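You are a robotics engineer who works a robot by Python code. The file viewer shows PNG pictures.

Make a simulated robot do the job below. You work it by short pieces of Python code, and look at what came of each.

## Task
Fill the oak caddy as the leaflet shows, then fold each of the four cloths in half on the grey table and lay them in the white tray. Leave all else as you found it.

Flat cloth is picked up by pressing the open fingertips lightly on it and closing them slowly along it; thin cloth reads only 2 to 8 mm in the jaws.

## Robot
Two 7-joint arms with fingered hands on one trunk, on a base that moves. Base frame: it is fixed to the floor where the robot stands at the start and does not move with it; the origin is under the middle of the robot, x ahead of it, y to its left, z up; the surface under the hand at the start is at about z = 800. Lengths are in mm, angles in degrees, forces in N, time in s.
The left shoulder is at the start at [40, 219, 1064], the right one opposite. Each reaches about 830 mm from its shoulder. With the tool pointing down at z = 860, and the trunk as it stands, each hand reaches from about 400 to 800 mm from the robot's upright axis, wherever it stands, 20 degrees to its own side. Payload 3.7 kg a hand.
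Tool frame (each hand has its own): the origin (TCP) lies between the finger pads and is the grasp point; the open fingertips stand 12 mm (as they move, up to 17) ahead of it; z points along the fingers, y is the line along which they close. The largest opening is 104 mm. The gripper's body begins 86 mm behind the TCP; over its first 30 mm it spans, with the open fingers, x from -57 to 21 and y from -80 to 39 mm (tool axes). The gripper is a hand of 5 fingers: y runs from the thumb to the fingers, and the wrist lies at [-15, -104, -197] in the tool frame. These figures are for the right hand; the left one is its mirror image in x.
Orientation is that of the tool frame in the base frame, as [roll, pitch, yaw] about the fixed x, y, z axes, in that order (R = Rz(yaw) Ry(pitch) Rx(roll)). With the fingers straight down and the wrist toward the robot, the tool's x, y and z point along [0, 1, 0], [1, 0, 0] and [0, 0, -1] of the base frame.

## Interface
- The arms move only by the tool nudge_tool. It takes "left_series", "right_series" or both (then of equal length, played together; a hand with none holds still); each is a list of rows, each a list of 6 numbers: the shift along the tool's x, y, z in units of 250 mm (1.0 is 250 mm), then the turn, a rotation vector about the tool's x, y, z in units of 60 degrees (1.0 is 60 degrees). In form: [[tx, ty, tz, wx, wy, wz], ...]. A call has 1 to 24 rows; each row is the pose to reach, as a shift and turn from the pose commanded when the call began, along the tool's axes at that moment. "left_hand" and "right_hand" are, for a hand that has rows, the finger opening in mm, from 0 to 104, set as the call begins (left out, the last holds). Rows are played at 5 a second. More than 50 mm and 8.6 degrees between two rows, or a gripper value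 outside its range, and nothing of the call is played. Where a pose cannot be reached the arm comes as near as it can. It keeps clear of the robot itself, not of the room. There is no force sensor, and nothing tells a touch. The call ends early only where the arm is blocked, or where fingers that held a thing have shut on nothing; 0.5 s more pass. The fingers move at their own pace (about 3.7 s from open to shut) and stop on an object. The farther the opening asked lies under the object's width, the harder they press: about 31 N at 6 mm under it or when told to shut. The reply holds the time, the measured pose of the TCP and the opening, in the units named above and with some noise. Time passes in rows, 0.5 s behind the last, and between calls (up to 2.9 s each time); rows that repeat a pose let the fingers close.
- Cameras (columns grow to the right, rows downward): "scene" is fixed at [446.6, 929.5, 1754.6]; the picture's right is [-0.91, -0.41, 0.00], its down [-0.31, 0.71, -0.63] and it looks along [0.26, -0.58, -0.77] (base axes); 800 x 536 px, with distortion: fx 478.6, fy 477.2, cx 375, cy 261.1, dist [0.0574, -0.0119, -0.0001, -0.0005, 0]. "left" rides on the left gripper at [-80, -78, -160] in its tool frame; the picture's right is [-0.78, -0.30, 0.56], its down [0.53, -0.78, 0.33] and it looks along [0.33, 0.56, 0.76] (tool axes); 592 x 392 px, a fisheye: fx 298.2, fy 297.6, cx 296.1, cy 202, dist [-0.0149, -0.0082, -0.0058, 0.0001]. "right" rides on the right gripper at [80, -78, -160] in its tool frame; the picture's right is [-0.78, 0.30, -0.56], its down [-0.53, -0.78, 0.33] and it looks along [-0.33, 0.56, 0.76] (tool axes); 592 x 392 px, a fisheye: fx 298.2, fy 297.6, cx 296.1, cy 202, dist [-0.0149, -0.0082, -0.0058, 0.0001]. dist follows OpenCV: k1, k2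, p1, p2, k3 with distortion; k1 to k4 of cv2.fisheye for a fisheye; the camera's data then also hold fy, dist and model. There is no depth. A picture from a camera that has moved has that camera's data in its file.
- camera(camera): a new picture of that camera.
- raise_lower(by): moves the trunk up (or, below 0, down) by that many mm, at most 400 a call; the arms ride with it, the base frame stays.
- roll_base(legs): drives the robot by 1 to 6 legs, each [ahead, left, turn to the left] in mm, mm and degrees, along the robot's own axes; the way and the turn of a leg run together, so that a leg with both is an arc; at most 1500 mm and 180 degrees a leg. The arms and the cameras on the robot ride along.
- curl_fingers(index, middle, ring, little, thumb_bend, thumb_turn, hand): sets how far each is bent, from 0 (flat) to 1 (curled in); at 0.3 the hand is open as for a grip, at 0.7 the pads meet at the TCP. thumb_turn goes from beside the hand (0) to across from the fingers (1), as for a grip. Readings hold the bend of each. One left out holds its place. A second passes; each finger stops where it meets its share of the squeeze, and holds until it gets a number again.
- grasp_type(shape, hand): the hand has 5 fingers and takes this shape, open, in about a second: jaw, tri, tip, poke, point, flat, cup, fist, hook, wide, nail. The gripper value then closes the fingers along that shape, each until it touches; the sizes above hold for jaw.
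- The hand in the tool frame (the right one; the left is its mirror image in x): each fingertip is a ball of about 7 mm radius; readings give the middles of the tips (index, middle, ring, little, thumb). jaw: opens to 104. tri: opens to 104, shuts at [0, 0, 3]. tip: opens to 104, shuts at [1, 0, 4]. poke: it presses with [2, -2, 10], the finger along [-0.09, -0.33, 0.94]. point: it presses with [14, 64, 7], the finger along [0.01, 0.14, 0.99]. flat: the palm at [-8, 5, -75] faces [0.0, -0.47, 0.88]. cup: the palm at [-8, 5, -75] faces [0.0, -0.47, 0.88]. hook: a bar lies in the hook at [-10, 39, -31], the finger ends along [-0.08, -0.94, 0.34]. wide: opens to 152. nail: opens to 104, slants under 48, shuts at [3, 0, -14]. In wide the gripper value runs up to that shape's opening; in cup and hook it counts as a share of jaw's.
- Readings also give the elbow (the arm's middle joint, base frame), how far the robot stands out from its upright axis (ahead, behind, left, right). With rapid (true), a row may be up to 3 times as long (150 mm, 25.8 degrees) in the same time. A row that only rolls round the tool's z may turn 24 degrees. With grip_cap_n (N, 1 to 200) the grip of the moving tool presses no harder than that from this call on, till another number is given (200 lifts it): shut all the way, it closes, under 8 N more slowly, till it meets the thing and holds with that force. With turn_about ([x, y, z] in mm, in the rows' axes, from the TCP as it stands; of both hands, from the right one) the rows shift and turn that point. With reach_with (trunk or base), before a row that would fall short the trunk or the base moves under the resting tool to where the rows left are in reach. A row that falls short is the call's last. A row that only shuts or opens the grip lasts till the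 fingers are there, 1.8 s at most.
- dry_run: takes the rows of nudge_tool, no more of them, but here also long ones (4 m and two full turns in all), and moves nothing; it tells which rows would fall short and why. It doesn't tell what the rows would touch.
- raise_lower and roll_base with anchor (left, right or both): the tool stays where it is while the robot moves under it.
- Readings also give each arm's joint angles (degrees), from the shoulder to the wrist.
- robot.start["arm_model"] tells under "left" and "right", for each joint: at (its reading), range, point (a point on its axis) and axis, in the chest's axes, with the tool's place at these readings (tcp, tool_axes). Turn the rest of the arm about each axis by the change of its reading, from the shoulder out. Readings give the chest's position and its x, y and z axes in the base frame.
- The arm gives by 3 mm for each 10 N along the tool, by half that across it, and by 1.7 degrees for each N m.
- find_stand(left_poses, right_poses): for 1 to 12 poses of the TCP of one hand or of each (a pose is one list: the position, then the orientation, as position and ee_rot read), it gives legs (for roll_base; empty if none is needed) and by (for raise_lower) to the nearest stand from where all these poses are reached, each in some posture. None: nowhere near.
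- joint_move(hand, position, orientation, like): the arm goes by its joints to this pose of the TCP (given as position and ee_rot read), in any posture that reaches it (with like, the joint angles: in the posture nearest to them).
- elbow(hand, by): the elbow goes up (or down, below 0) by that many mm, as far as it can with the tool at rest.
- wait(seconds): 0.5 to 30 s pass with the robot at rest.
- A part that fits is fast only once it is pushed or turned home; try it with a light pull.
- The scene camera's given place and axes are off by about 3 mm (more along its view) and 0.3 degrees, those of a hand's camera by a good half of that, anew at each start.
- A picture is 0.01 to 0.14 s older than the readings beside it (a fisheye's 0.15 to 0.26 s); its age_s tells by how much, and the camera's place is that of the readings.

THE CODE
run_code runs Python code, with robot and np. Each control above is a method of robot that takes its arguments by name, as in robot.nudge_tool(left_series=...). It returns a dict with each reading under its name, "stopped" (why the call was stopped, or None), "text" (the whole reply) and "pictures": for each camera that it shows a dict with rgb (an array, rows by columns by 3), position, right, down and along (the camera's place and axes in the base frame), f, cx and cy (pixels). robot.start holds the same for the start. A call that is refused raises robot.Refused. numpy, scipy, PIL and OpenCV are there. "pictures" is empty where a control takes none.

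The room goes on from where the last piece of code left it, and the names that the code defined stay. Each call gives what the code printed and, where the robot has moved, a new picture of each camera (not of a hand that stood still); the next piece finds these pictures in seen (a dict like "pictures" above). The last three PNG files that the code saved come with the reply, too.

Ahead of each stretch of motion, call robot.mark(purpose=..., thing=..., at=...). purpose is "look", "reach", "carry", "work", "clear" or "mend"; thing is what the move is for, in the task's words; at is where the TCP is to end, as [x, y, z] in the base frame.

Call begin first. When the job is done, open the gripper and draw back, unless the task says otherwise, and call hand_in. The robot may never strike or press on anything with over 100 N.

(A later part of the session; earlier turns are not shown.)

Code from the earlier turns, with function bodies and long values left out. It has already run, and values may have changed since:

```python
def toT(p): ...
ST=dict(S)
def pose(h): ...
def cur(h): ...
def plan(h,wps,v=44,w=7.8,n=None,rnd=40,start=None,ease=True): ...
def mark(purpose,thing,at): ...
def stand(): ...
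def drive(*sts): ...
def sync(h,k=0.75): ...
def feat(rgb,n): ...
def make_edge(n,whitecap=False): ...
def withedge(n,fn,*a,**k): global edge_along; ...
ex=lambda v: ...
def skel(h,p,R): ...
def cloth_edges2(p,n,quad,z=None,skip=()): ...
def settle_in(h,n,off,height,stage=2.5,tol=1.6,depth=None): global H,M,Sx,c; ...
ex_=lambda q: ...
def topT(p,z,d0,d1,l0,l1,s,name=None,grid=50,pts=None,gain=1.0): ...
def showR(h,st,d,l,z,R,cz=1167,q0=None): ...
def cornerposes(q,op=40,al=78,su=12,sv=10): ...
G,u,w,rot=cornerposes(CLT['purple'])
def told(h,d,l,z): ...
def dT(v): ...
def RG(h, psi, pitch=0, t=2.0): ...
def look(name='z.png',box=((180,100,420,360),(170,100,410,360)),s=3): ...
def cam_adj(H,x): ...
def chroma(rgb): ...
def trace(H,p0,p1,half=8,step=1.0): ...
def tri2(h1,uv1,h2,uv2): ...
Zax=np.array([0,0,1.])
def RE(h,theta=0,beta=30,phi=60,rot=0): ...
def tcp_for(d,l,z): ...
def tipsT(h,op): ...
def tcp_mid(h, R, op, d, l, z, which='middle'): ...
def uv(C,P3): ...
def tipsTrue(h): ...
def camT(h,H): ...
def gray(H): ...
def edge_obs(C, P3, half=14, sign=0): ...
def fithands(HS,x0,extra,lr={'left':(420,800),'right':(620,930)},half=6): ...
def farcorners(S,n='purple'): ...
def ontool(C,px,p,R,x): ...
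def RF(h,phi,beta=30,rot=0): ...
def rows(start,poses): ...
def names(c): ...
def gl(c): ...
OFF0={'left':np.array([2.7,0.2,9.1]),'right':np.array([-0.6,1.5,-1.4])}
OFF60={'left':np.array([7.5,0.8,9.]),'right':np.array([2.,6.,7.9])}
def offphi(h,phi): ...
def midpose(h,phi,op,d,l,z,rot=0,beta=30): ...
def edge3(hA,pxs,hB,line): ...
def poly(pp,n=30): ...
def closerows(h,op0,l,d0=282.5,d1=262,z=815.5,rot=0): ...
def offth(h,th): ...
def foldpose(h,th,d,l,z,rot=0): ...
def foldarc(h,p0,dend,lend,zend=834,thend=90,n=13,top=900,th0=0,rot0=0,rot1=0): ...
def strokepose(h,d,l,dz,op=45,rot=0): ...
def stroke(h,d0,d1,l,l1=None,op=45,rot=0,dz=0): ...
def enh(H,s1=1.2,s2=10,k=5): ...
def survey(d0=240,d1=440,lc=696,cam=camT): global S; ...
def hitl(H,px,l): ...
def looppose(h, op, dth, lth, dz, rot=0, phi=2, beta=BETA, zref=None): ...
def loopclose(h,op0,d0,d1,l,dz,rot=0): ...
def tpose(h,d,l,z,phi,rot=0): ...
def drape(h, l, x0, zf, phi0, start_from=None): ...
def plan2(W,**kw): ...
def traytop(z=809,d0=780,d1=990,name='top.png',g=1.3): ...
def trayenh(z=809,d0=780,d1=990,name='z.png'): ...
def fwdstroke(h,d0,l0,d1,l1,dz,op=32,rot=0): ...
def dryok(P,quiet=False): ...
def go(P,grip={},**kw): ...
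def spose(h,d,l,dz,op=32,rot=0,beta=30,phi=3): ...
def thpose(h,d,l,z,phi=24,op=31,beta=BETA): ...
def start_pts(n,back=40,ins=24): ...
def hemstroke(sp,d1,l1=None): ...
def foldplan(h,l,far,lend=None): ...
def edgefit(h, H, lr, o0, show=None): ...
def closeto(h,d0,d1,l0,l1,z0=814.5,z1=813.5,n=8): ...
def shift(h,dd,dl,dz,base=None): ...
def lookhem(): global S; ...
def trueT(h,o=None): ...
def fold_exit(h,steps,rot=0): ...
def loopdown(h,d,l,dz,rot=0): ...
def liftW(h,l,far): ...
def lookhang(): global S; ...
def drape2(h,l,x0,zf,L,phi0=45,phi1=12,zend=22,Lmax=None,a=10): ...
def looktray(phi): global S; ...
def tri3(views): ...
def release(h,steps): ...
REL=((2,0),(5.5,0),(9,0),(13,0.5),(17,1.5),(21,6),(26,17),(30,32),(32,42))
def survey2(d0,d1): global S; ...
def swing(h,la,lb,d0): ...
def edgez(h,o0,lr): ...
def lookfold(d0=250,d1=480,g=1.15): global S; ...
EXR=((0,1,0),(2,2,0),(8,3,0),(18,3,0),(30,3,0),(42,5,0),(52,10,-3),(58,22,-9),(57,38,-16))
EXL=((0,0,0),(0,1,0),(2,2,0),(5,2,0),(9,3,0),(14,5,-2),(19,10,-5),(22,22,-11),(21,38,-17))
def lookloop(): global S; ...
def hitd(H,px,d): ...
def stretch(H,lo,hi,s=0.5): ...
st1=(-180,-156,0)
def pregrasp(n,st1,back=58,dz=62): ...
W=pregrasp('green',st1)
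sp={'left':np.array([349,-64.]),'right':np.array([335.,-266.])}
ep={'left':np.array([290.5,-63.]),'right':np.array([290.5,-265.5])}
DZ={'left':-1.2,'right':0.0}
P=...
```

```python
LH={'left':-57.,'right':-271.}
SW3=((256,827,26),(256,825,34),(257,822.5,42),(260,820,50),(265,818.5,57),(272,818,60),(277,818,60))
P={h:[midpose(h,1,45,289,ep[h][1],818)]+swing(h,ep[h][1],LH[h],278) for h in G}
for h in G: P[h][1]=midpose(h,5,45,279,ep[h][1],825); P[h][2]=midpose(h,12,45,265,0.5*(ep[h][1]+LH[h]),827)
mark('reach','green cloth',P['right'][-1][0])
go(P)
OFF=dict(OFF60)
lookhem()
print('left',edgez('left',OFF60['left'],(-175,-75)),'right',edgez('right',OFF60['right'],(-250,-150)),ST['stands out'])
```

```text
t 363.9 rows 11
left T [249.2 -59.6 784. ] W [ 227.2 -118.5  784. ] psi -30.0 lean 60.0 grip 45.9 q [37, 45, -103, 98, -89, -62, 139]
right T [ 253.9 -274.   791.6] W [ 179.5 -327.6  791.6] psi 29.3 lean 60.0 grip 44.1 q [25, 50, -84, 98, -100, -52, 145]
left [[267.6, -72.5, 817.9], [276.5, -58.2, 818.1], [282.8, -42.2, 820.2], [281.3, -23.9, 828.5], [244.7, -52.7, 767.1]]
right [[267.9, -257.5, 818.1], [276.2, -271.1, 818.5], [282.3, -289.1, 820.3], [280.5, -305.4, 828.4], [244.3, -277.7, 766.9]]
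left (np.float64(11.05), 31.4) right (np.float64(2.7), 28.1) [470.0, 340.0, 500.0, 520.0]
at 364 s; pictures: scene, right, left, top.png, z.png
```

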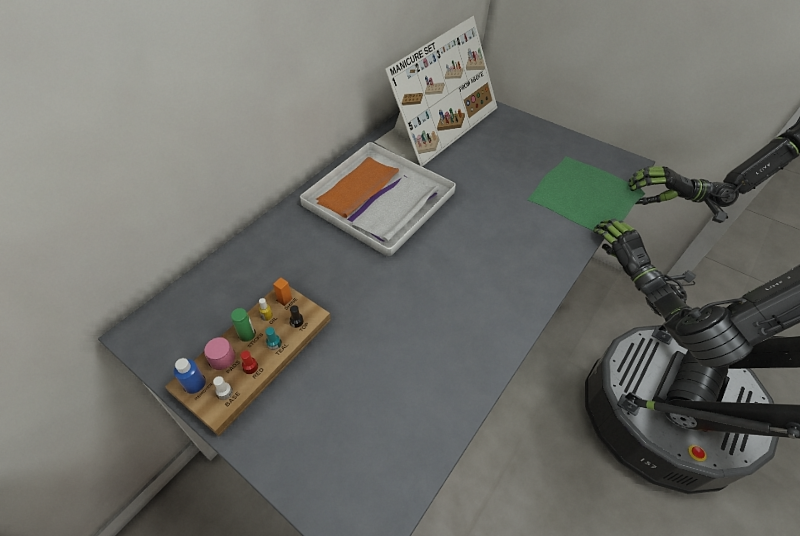

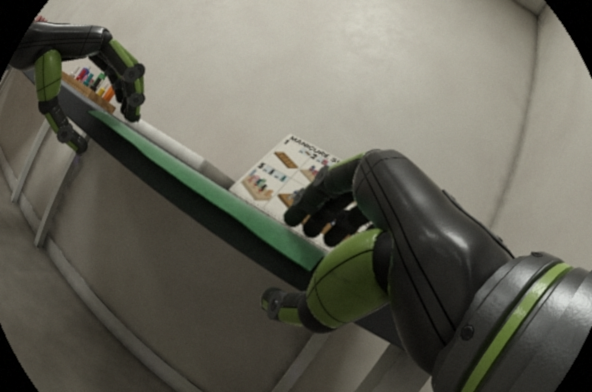

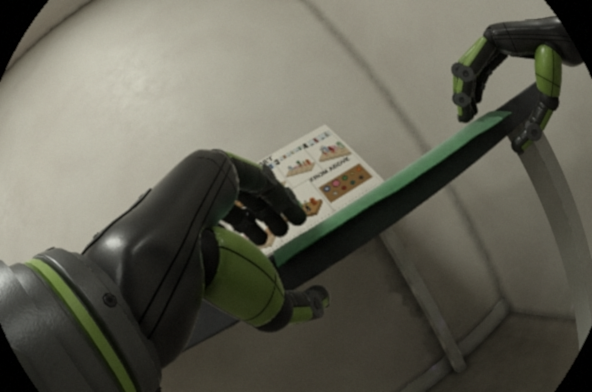

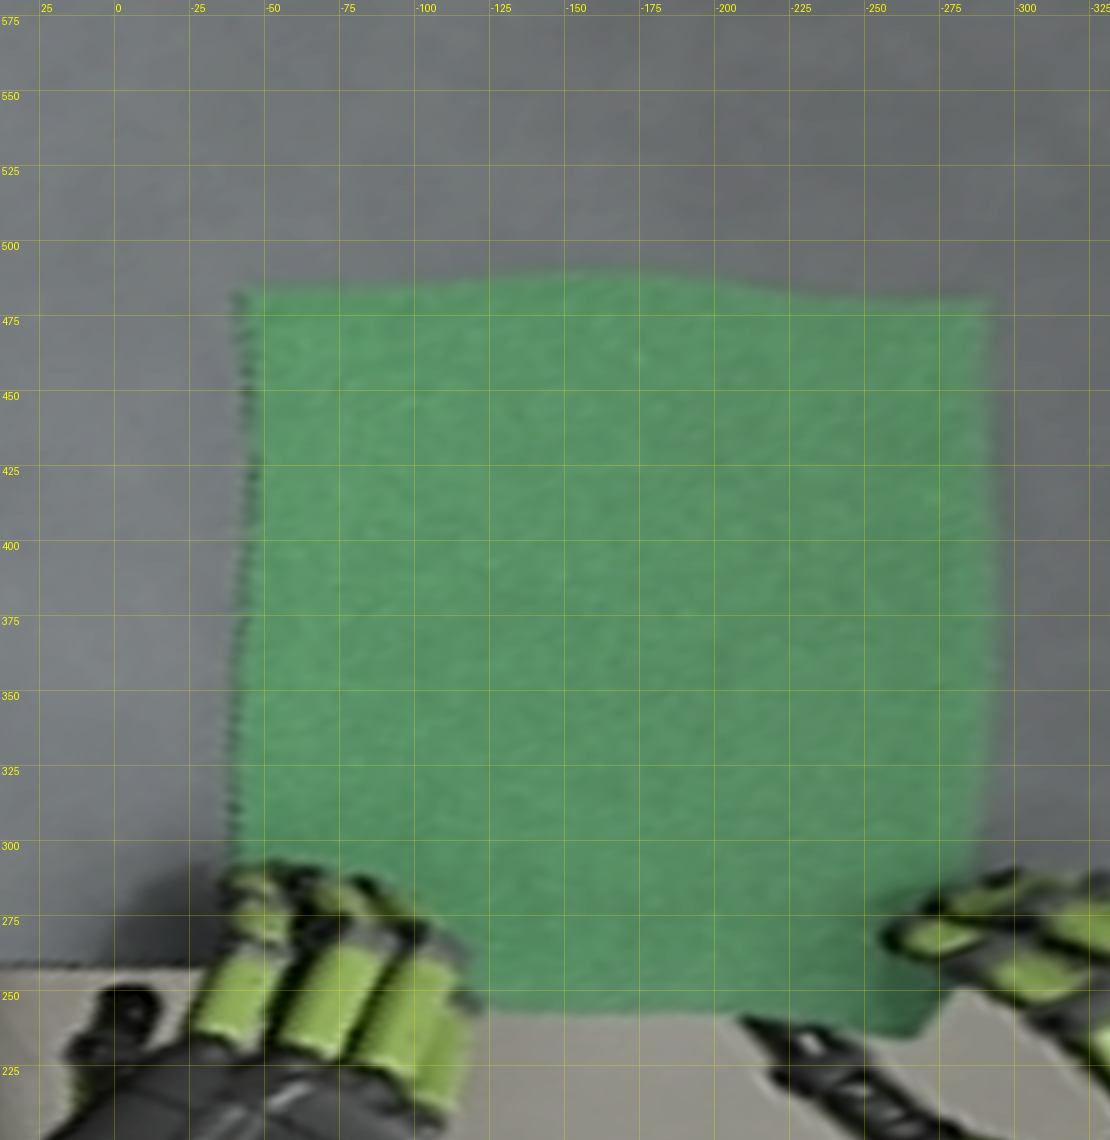

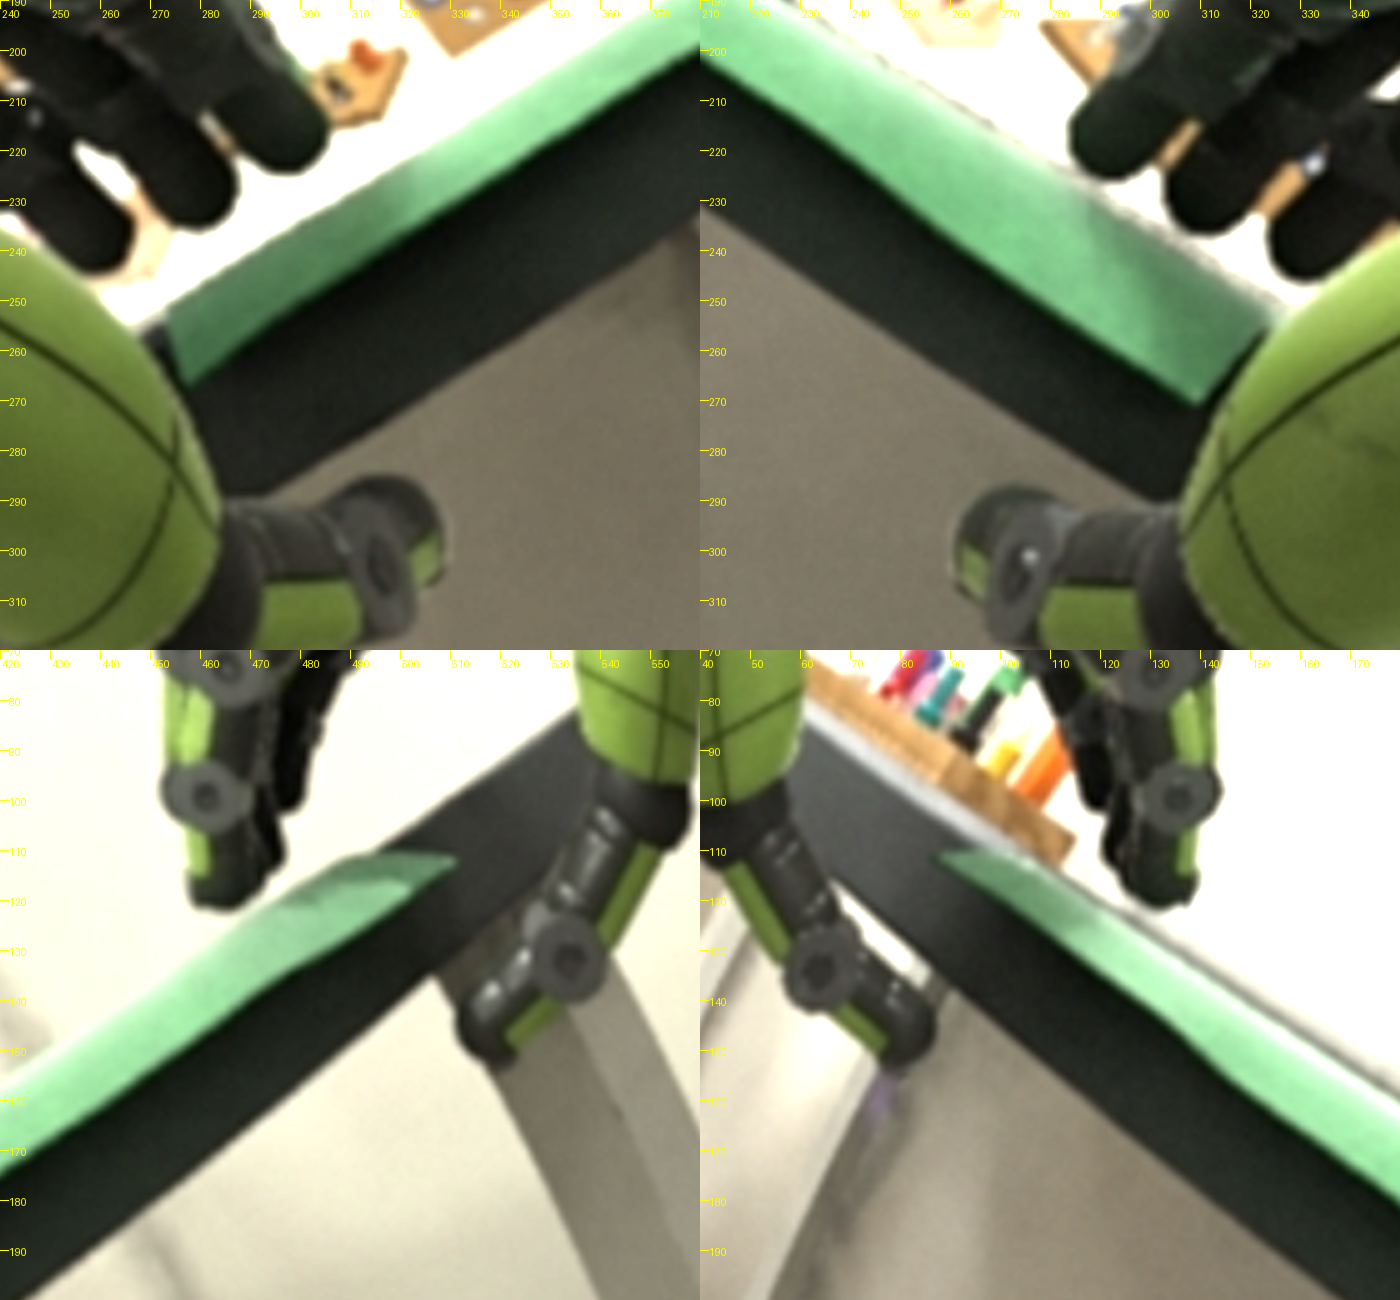

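```python
OFF60['right']=np.array([1,2.5,2.]); OFF=dict(OFF60)
P={h:closerows(h,44,LH[h],d0=280,d1=260,z=818) for h in G}
go({h:P[h]+[P[h][-1]] for h in G},{'left':0,'right':0})
lookhem()
```

```text
t 366.3 rows 9
left T [241.6 -64.7 805.8] W [ 218.6 -121.6  805.8] psi -30.0 lean 59.9 grip 4.2 q [38, 47, -102, 103, -87, -62, 134]
right T [ 245.9 -268.9  813.9] W [ 173.  -320.7  813.9] psi 29.4 lean 59.9 grip 0.0 q [25, 52, -83, 104, -96, -50, 140]
left [[246.5, -69.7, 813.4], [255.2, -56.0, 813.9], [261.5, -39.2, 815.6], [260.6, -22.4, 823.8], [242.9, -60.8, 801.9]]
right [[247.1, -258.3, 815.7], [256.1, -270.9, 817.3], [260.0, -290.1, 815.4], [259.7, -307.5, 823.5], [248.1, -266.4, 810.9]]
at 367 s; pictures: scene, right, left, top.png, z.png
```

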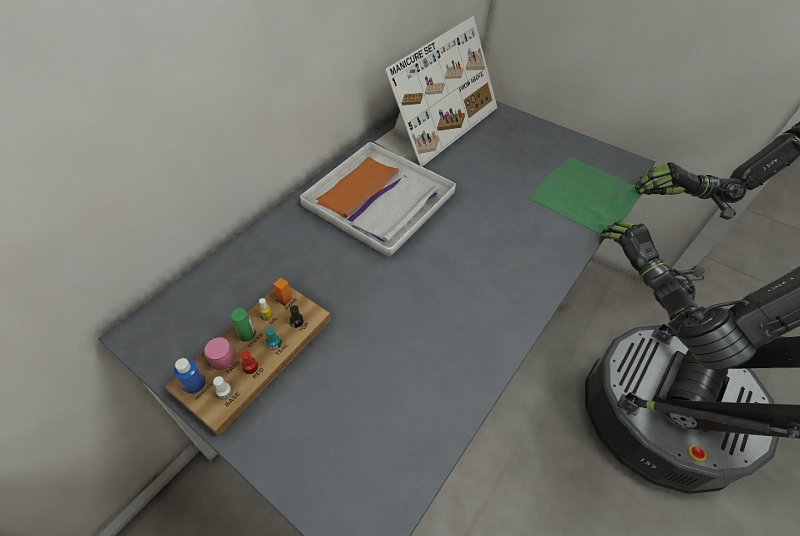

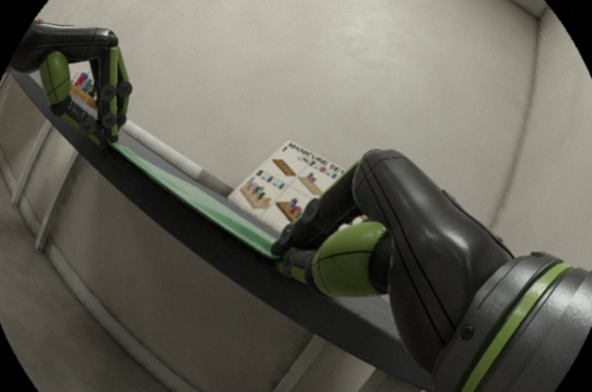

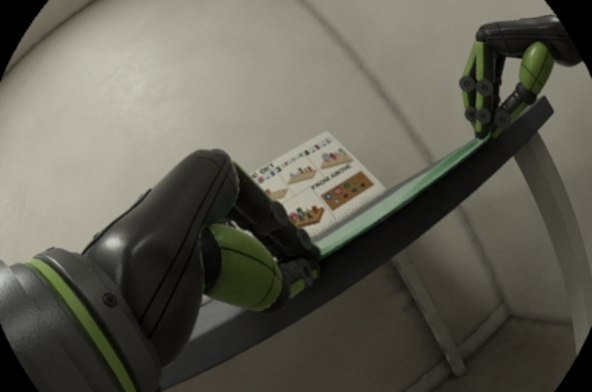

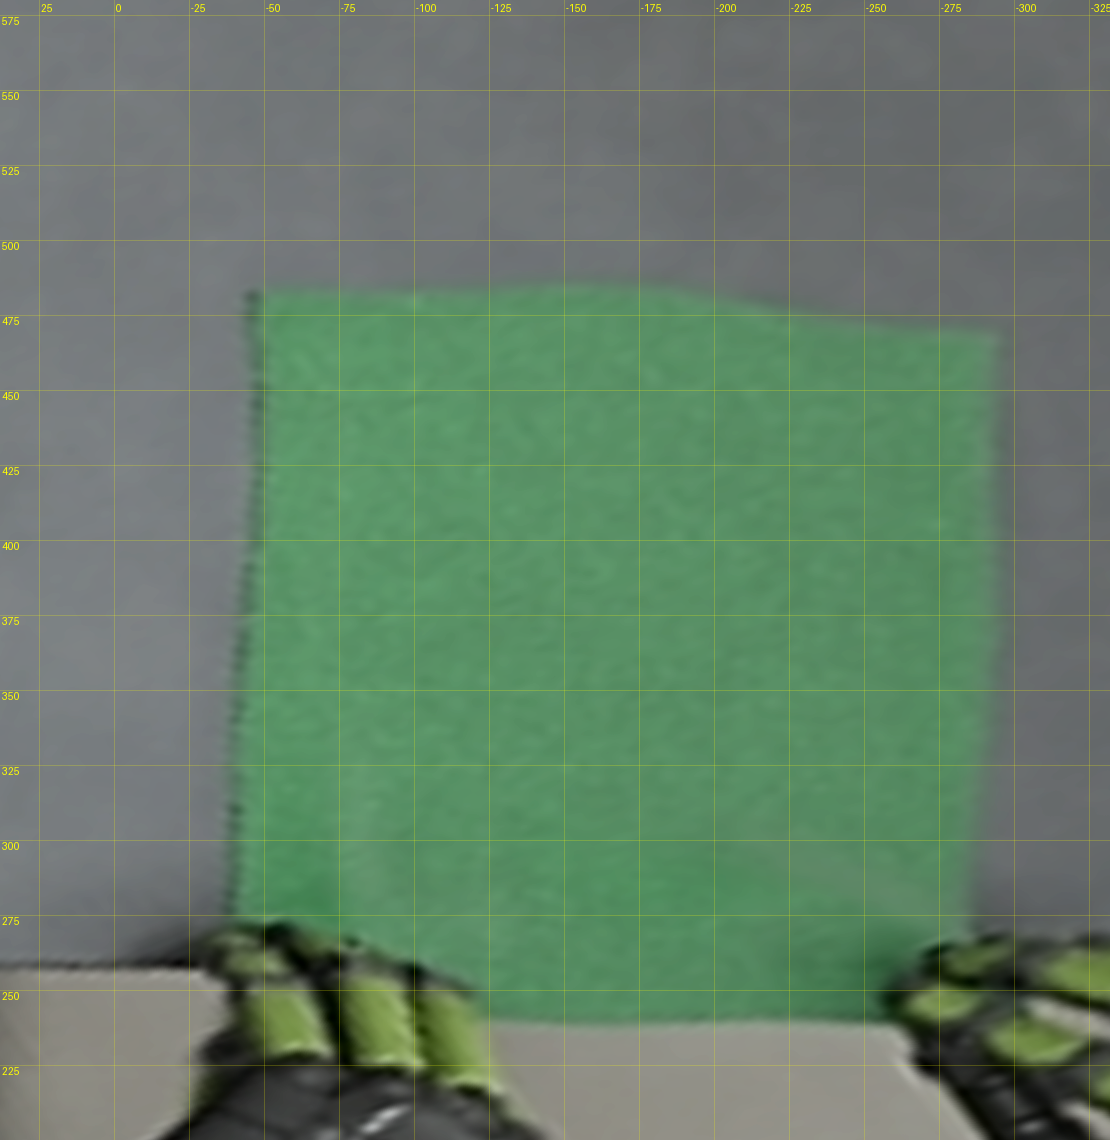

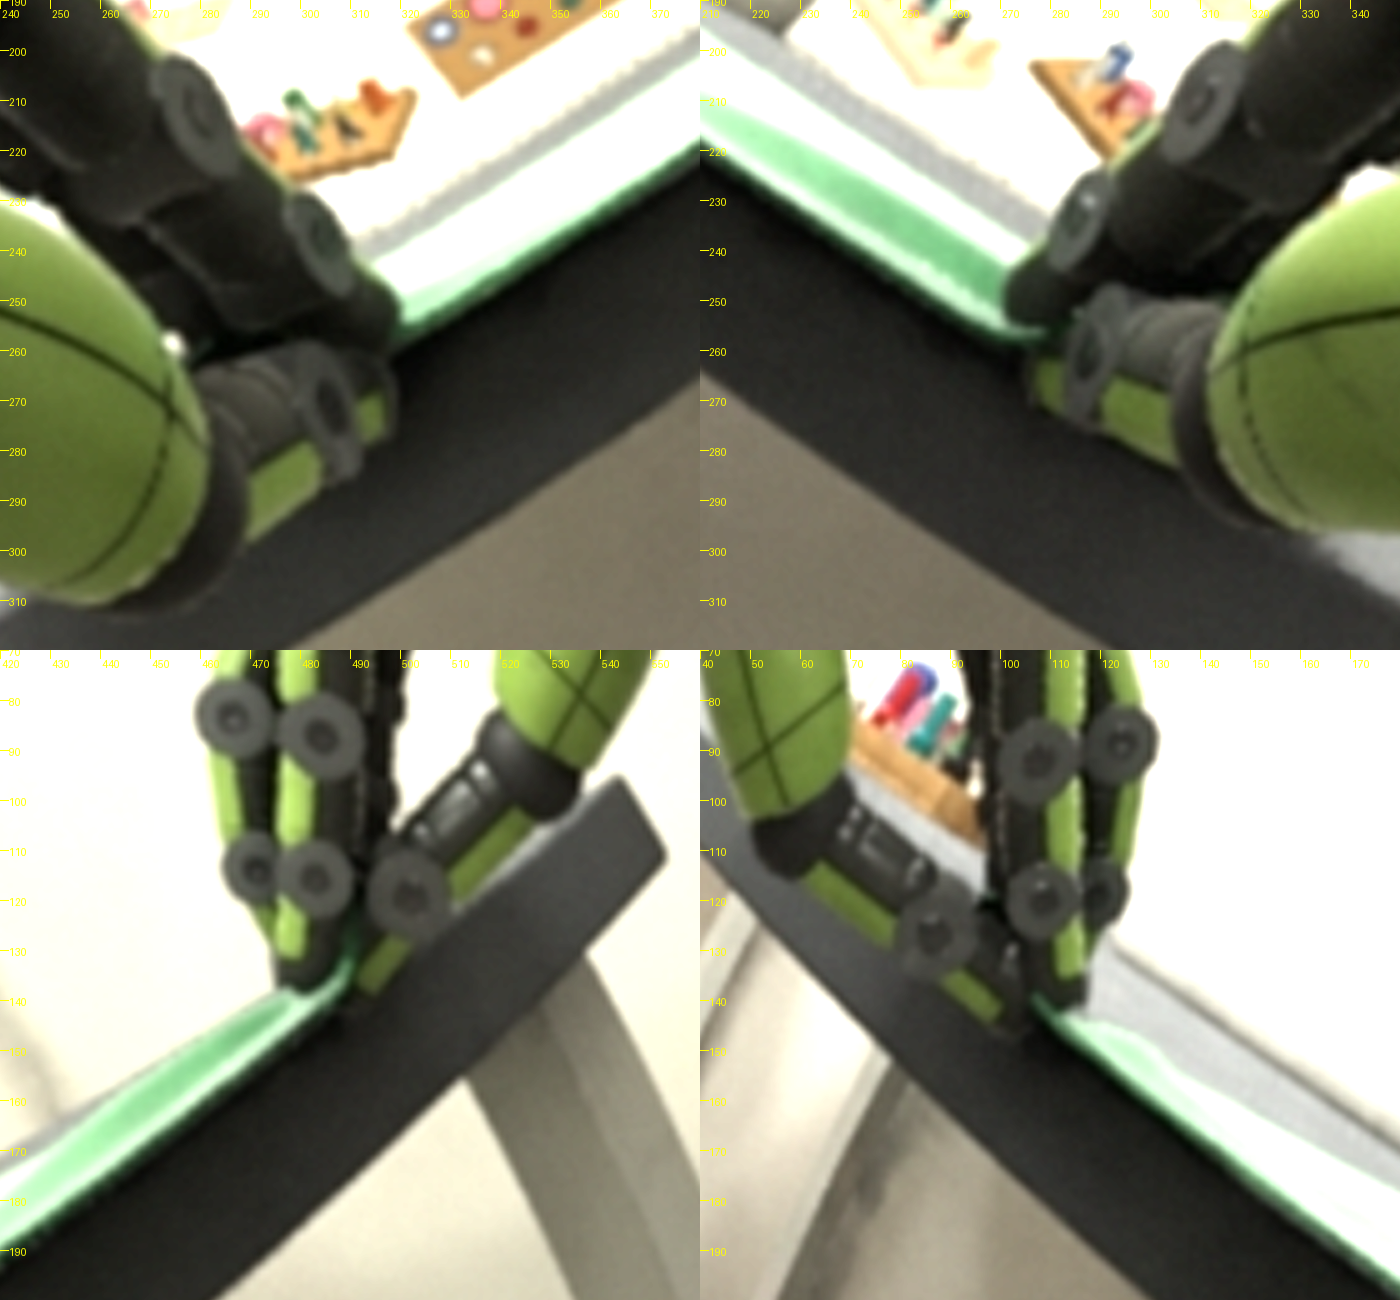

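```python
for h in G: sync(h)
P={'left':[shift('left',-d,0,z) for d,z in ((3,2),(10,6),(15,8))],'right':[shift('right',-d,0,z) for d,z in ((1,2),(4,6),(6,8))]}
mark('work','green cloth',P['right'][-1][0])
go(P)
lookhem()
```

```text
t 368.6 rows 3
left T [226.9 -65.5 813.7] W [ 204.1 -118.8  813.7] psi -30.0 lean 59.9 grip 0.0 q [36, 48, -102, 107, -87, -62, 132]
right T [ 240.8 -268.3  820.7] W [ 168.2 -318.9  820.7] psi 29.4 lean 59.9 grip 0.0 q [24, 53, -83, 106, -96, -50, 139]
left [[231.8, -70.5, 821.3], [241.2, -57.8, 822.0], [246.7, -40.0, 823.5], [245.9, -23.2, 831.7], [230.6, -63.1, 815.8]]
right [[242.0, -257.8, 822.5], [251.0, -270.4, 824.1], [254.9, -289.5, 822.3], [254.5, -306.9, 830.4], [243.4, -267.8, 817.7]]
at 369 s; pictures: scene, right, left, top.png, z.png
```

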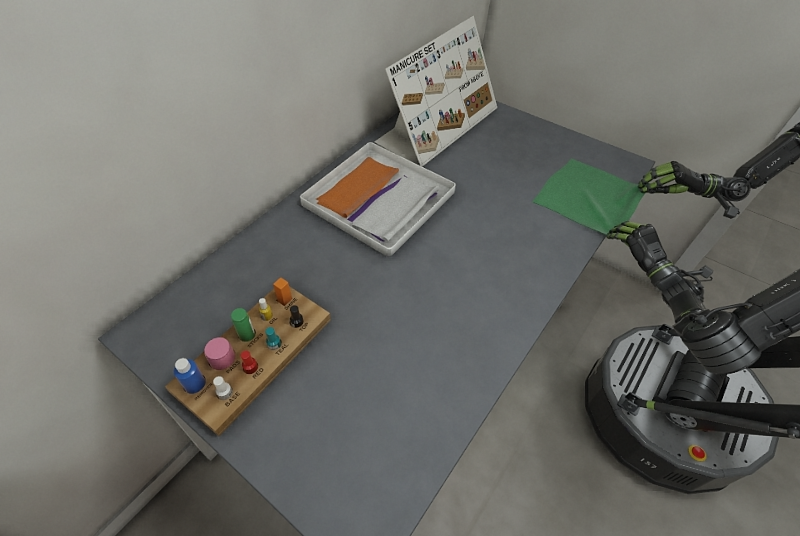

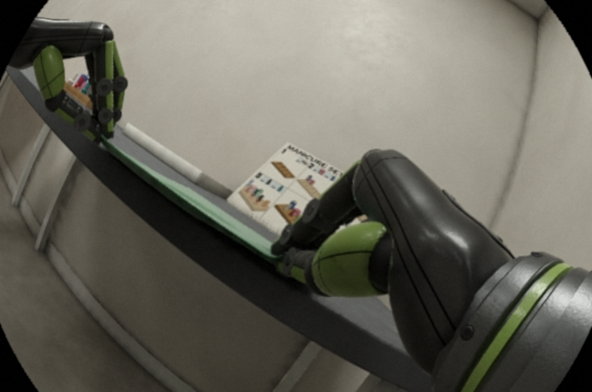

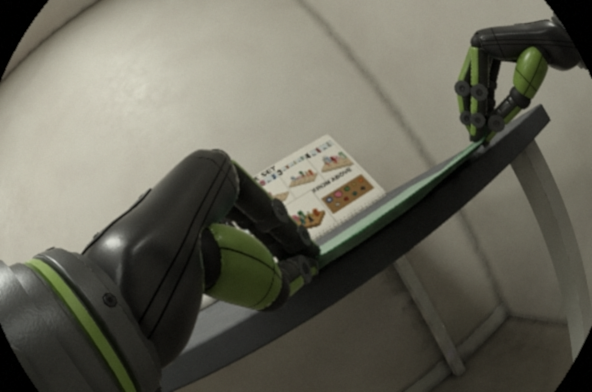

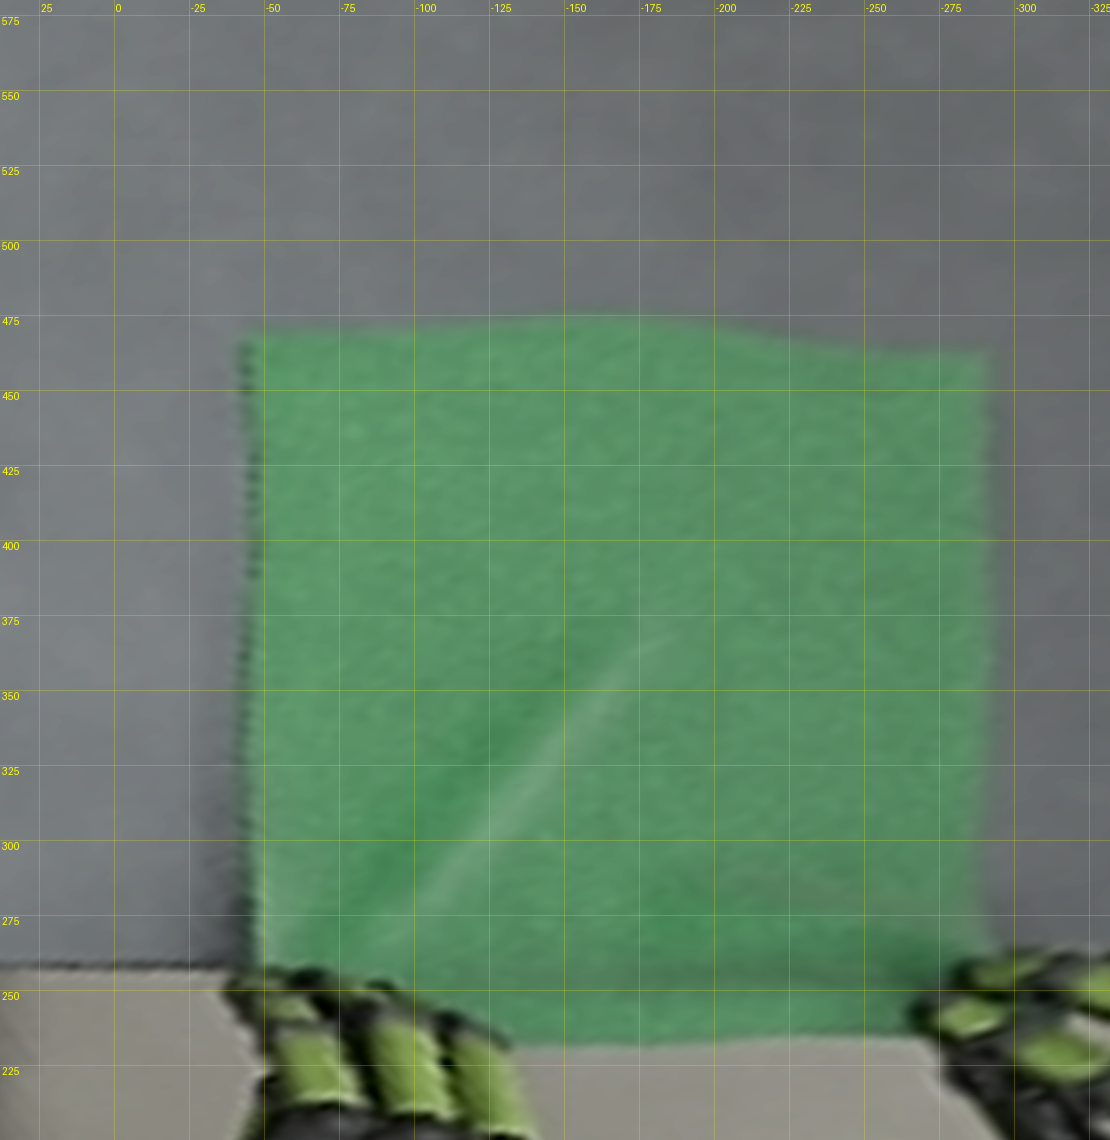

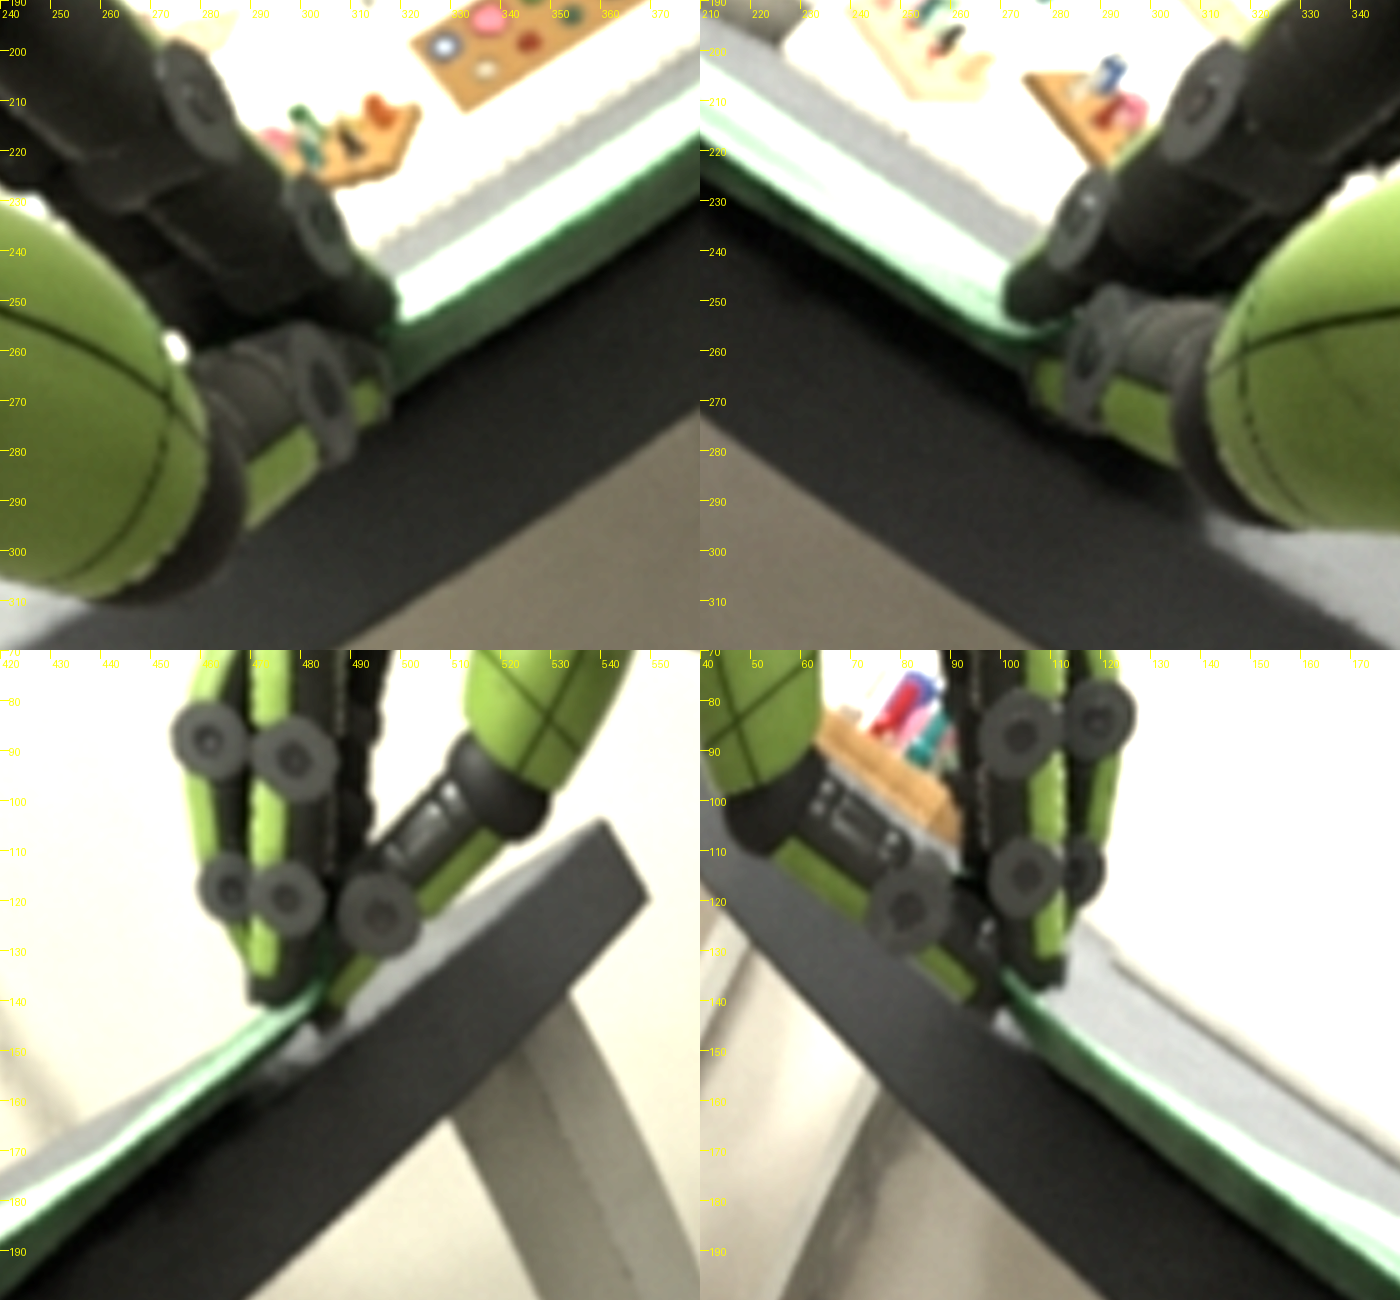

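```python
print(EXL,EXR,REL)
print(OFF,OFF0,OFF60)
print(trueT('left'),trueT('right'))
```

```text
((0, 0, 0), (0, 1, 0), (2, 2, 0), (5, 2, 0), (9, 3, 0), (14, 5, -2), (19, 10, -5), (22, 22, -11), (21, 38, -17)) ((0, 1, 0), (2, 2, 0), (8, 3, 0), (18, 3, 0), (30, 3, 0), (42, 5, 0), (52, 10, -3), (58, 22, -9), (57, 38, -16)) ((2, 0), (5.5, 0), (9, 0), (13, 0.5), (17, 1.5), (21, 6), (26, 17), (30, 32), (32, 42))
{'left': array([ 6. ,  0.8, 10.3]), 'right': array([1. , 2.5, 2. ])} {'left': array([2.7, 0.2, 6.5]), 'right': array([-0.6,  1.5, -1.4])} {'left': array([ 6. ,  0.8, 10.3]), 'right': array([1. , 2.5, 2. ])}
[232.9 -63.7 823.9] [ 241.4 -266.   823.7]
at 369 s; pictures: none, as the robot has not moved
```

```python
lookhem()
```

```text
left [[231.8, -70.5, 821.3], [241.2, -57.8, 822.0], [246.7, -40.0, 823.5], [245.9, -23.2, 831.7], [230.6, -63.1, 815.8]]
right [[242.0, -257.8, 822.5], [251.0, -270.4, 824.1], [254.9, -289.5, 822.3], [254.5, -306.9, 830.4], [243.4, -267.8, 817.7]]
at 369 s; pictures: top.png, z.png
```

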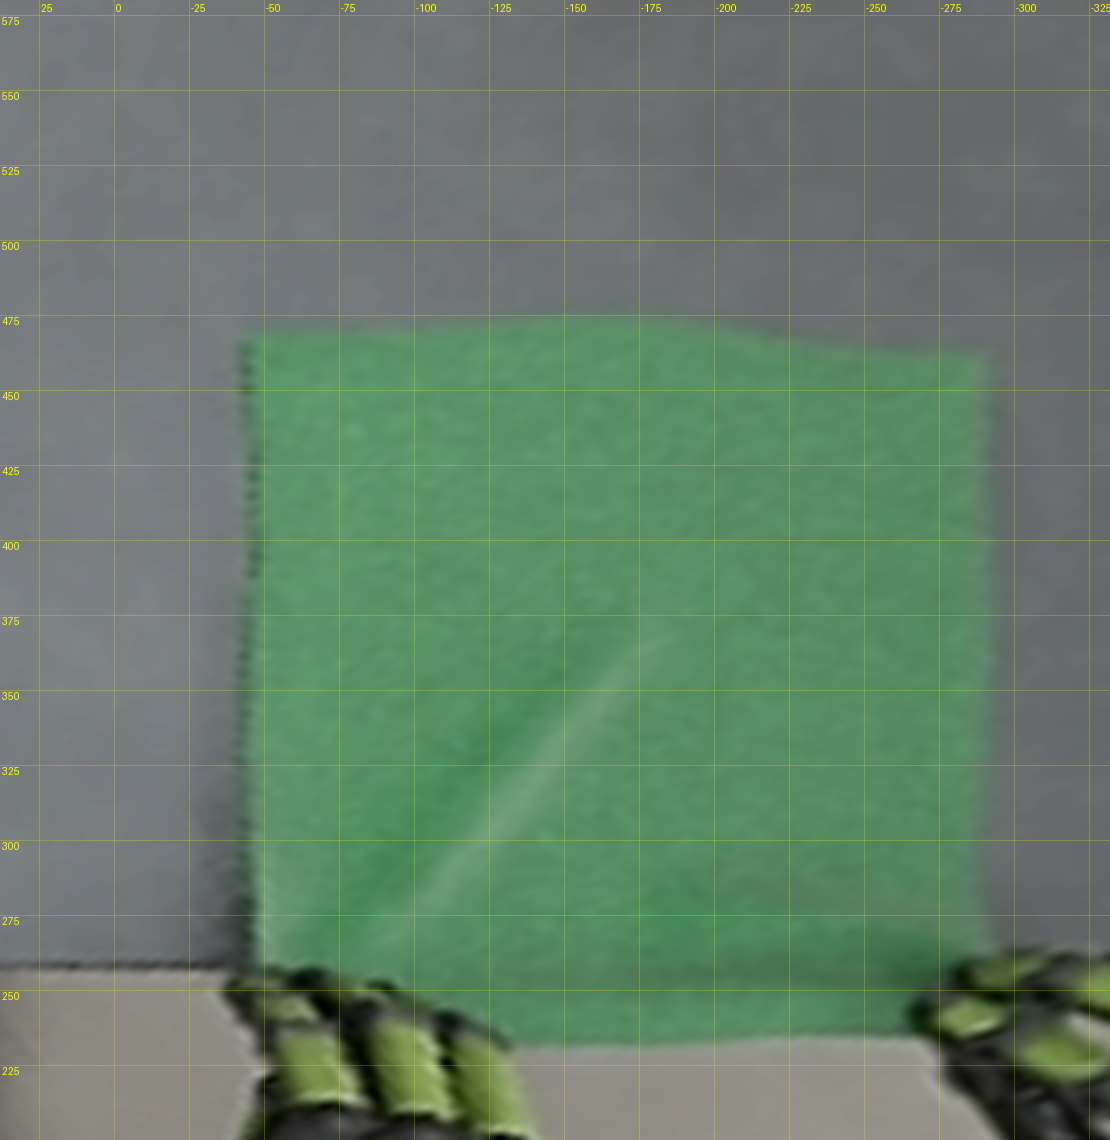

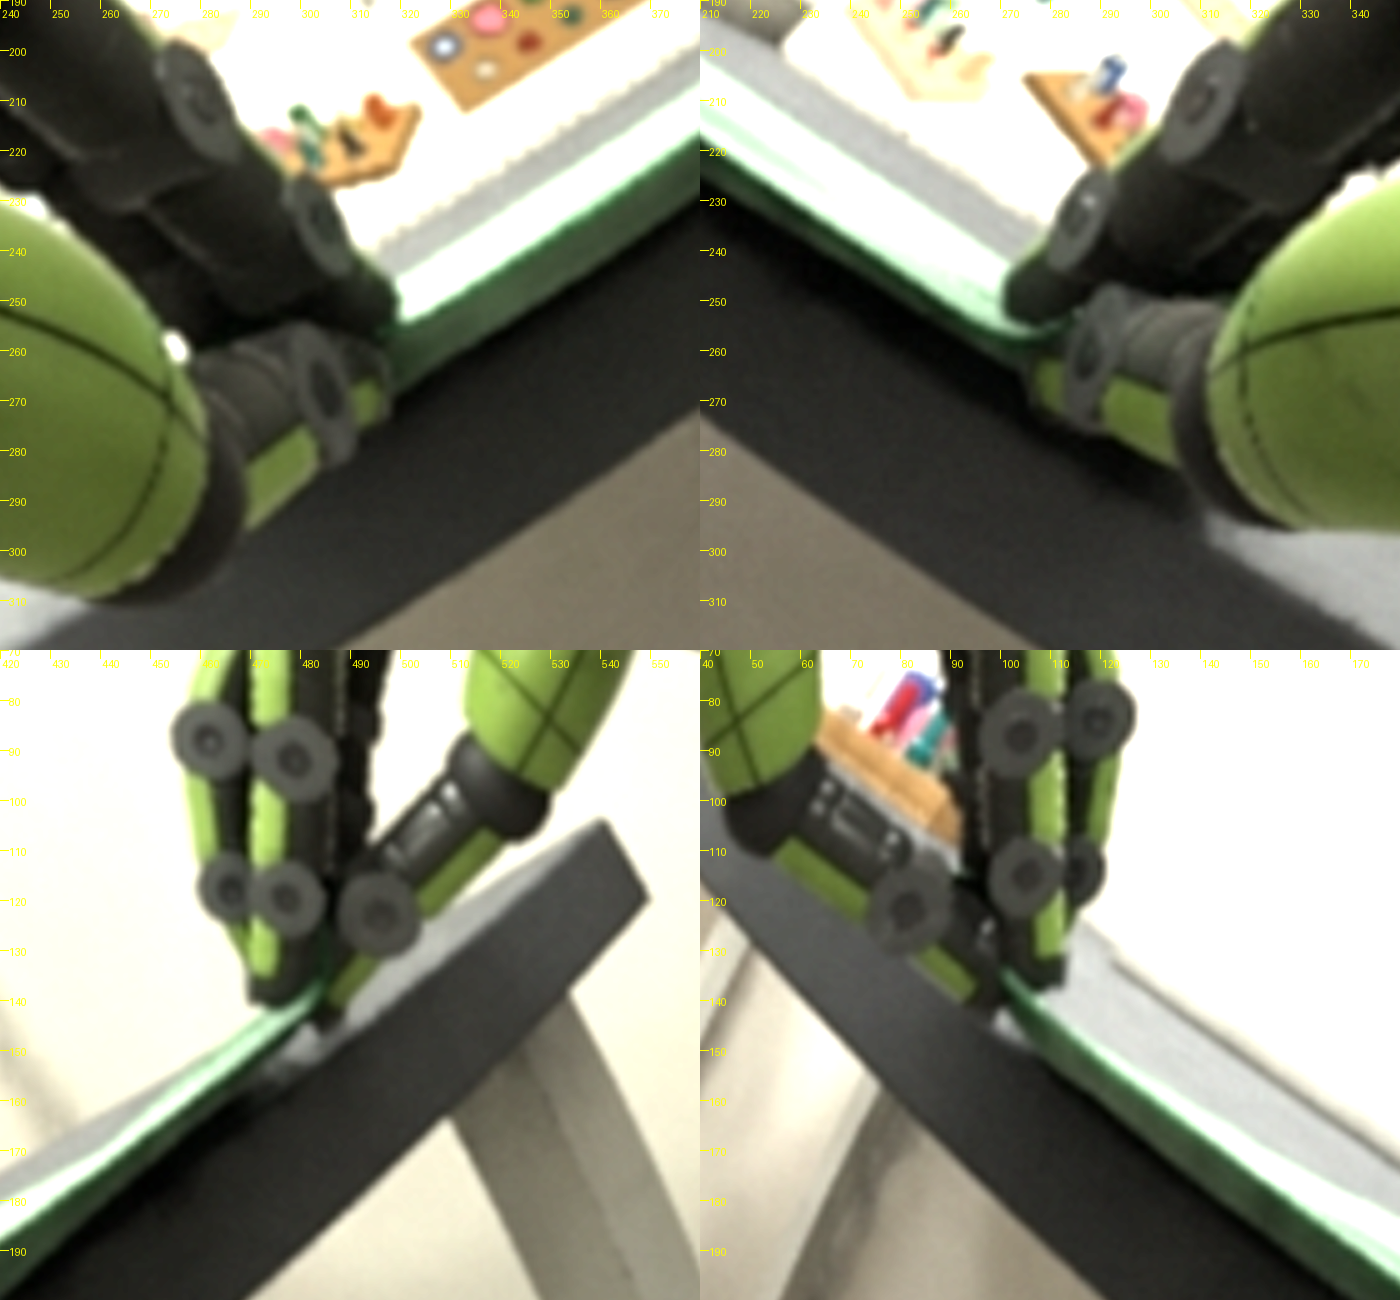

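```python
for h in G: sync(h)
TG={'left':np.array([185,-64.5,840.]),'right':np.array([199,-266,840.])}
P={}
for h in G:
    a=trueT(h); P[h]=[foldpose(h,0,*(a+(TG[h]-a)*np.array([f,f,g]))) for f,g in ((0.12,.25),(.42,.58),(.75,.85),(.95,.98),(1,1))]
mark('work','green cloth',P['left'][-1][0])
go(P); lookhem()
```

```text
t 370.5 rows 5
left T [177.9 -65.5 829.6] W [ 156.6 -106.9  829.6] psi -30.3 lean 60.0 grip 0.0 q [34, 52, -105, 115, -89, -66, 126]
right T [ 197.5 -268.8  838. ] W [ 126.1 -308.8  838. ] psi 30.8 lean 60.0 grip 0.0 q [21, 58, -84, 115, -96, -53, 134]
left [[182.7, -70.5, 837.2], [192.3, -57.9, 837.8], [198.0, -40.2, 839.3], [197.4, -23.4, 847.4], [181.6, -63.2, 831.7]]
right [[198.6, -258.2, 839.8], [207.8, -270.7, 841.4], [211.9, -289.8, 839.8], [211.7, -307.2, 848.0], [200.2, -268.2, 835.0]]
at 371 s; pictures: scene, right, left, top.png, z.png
```

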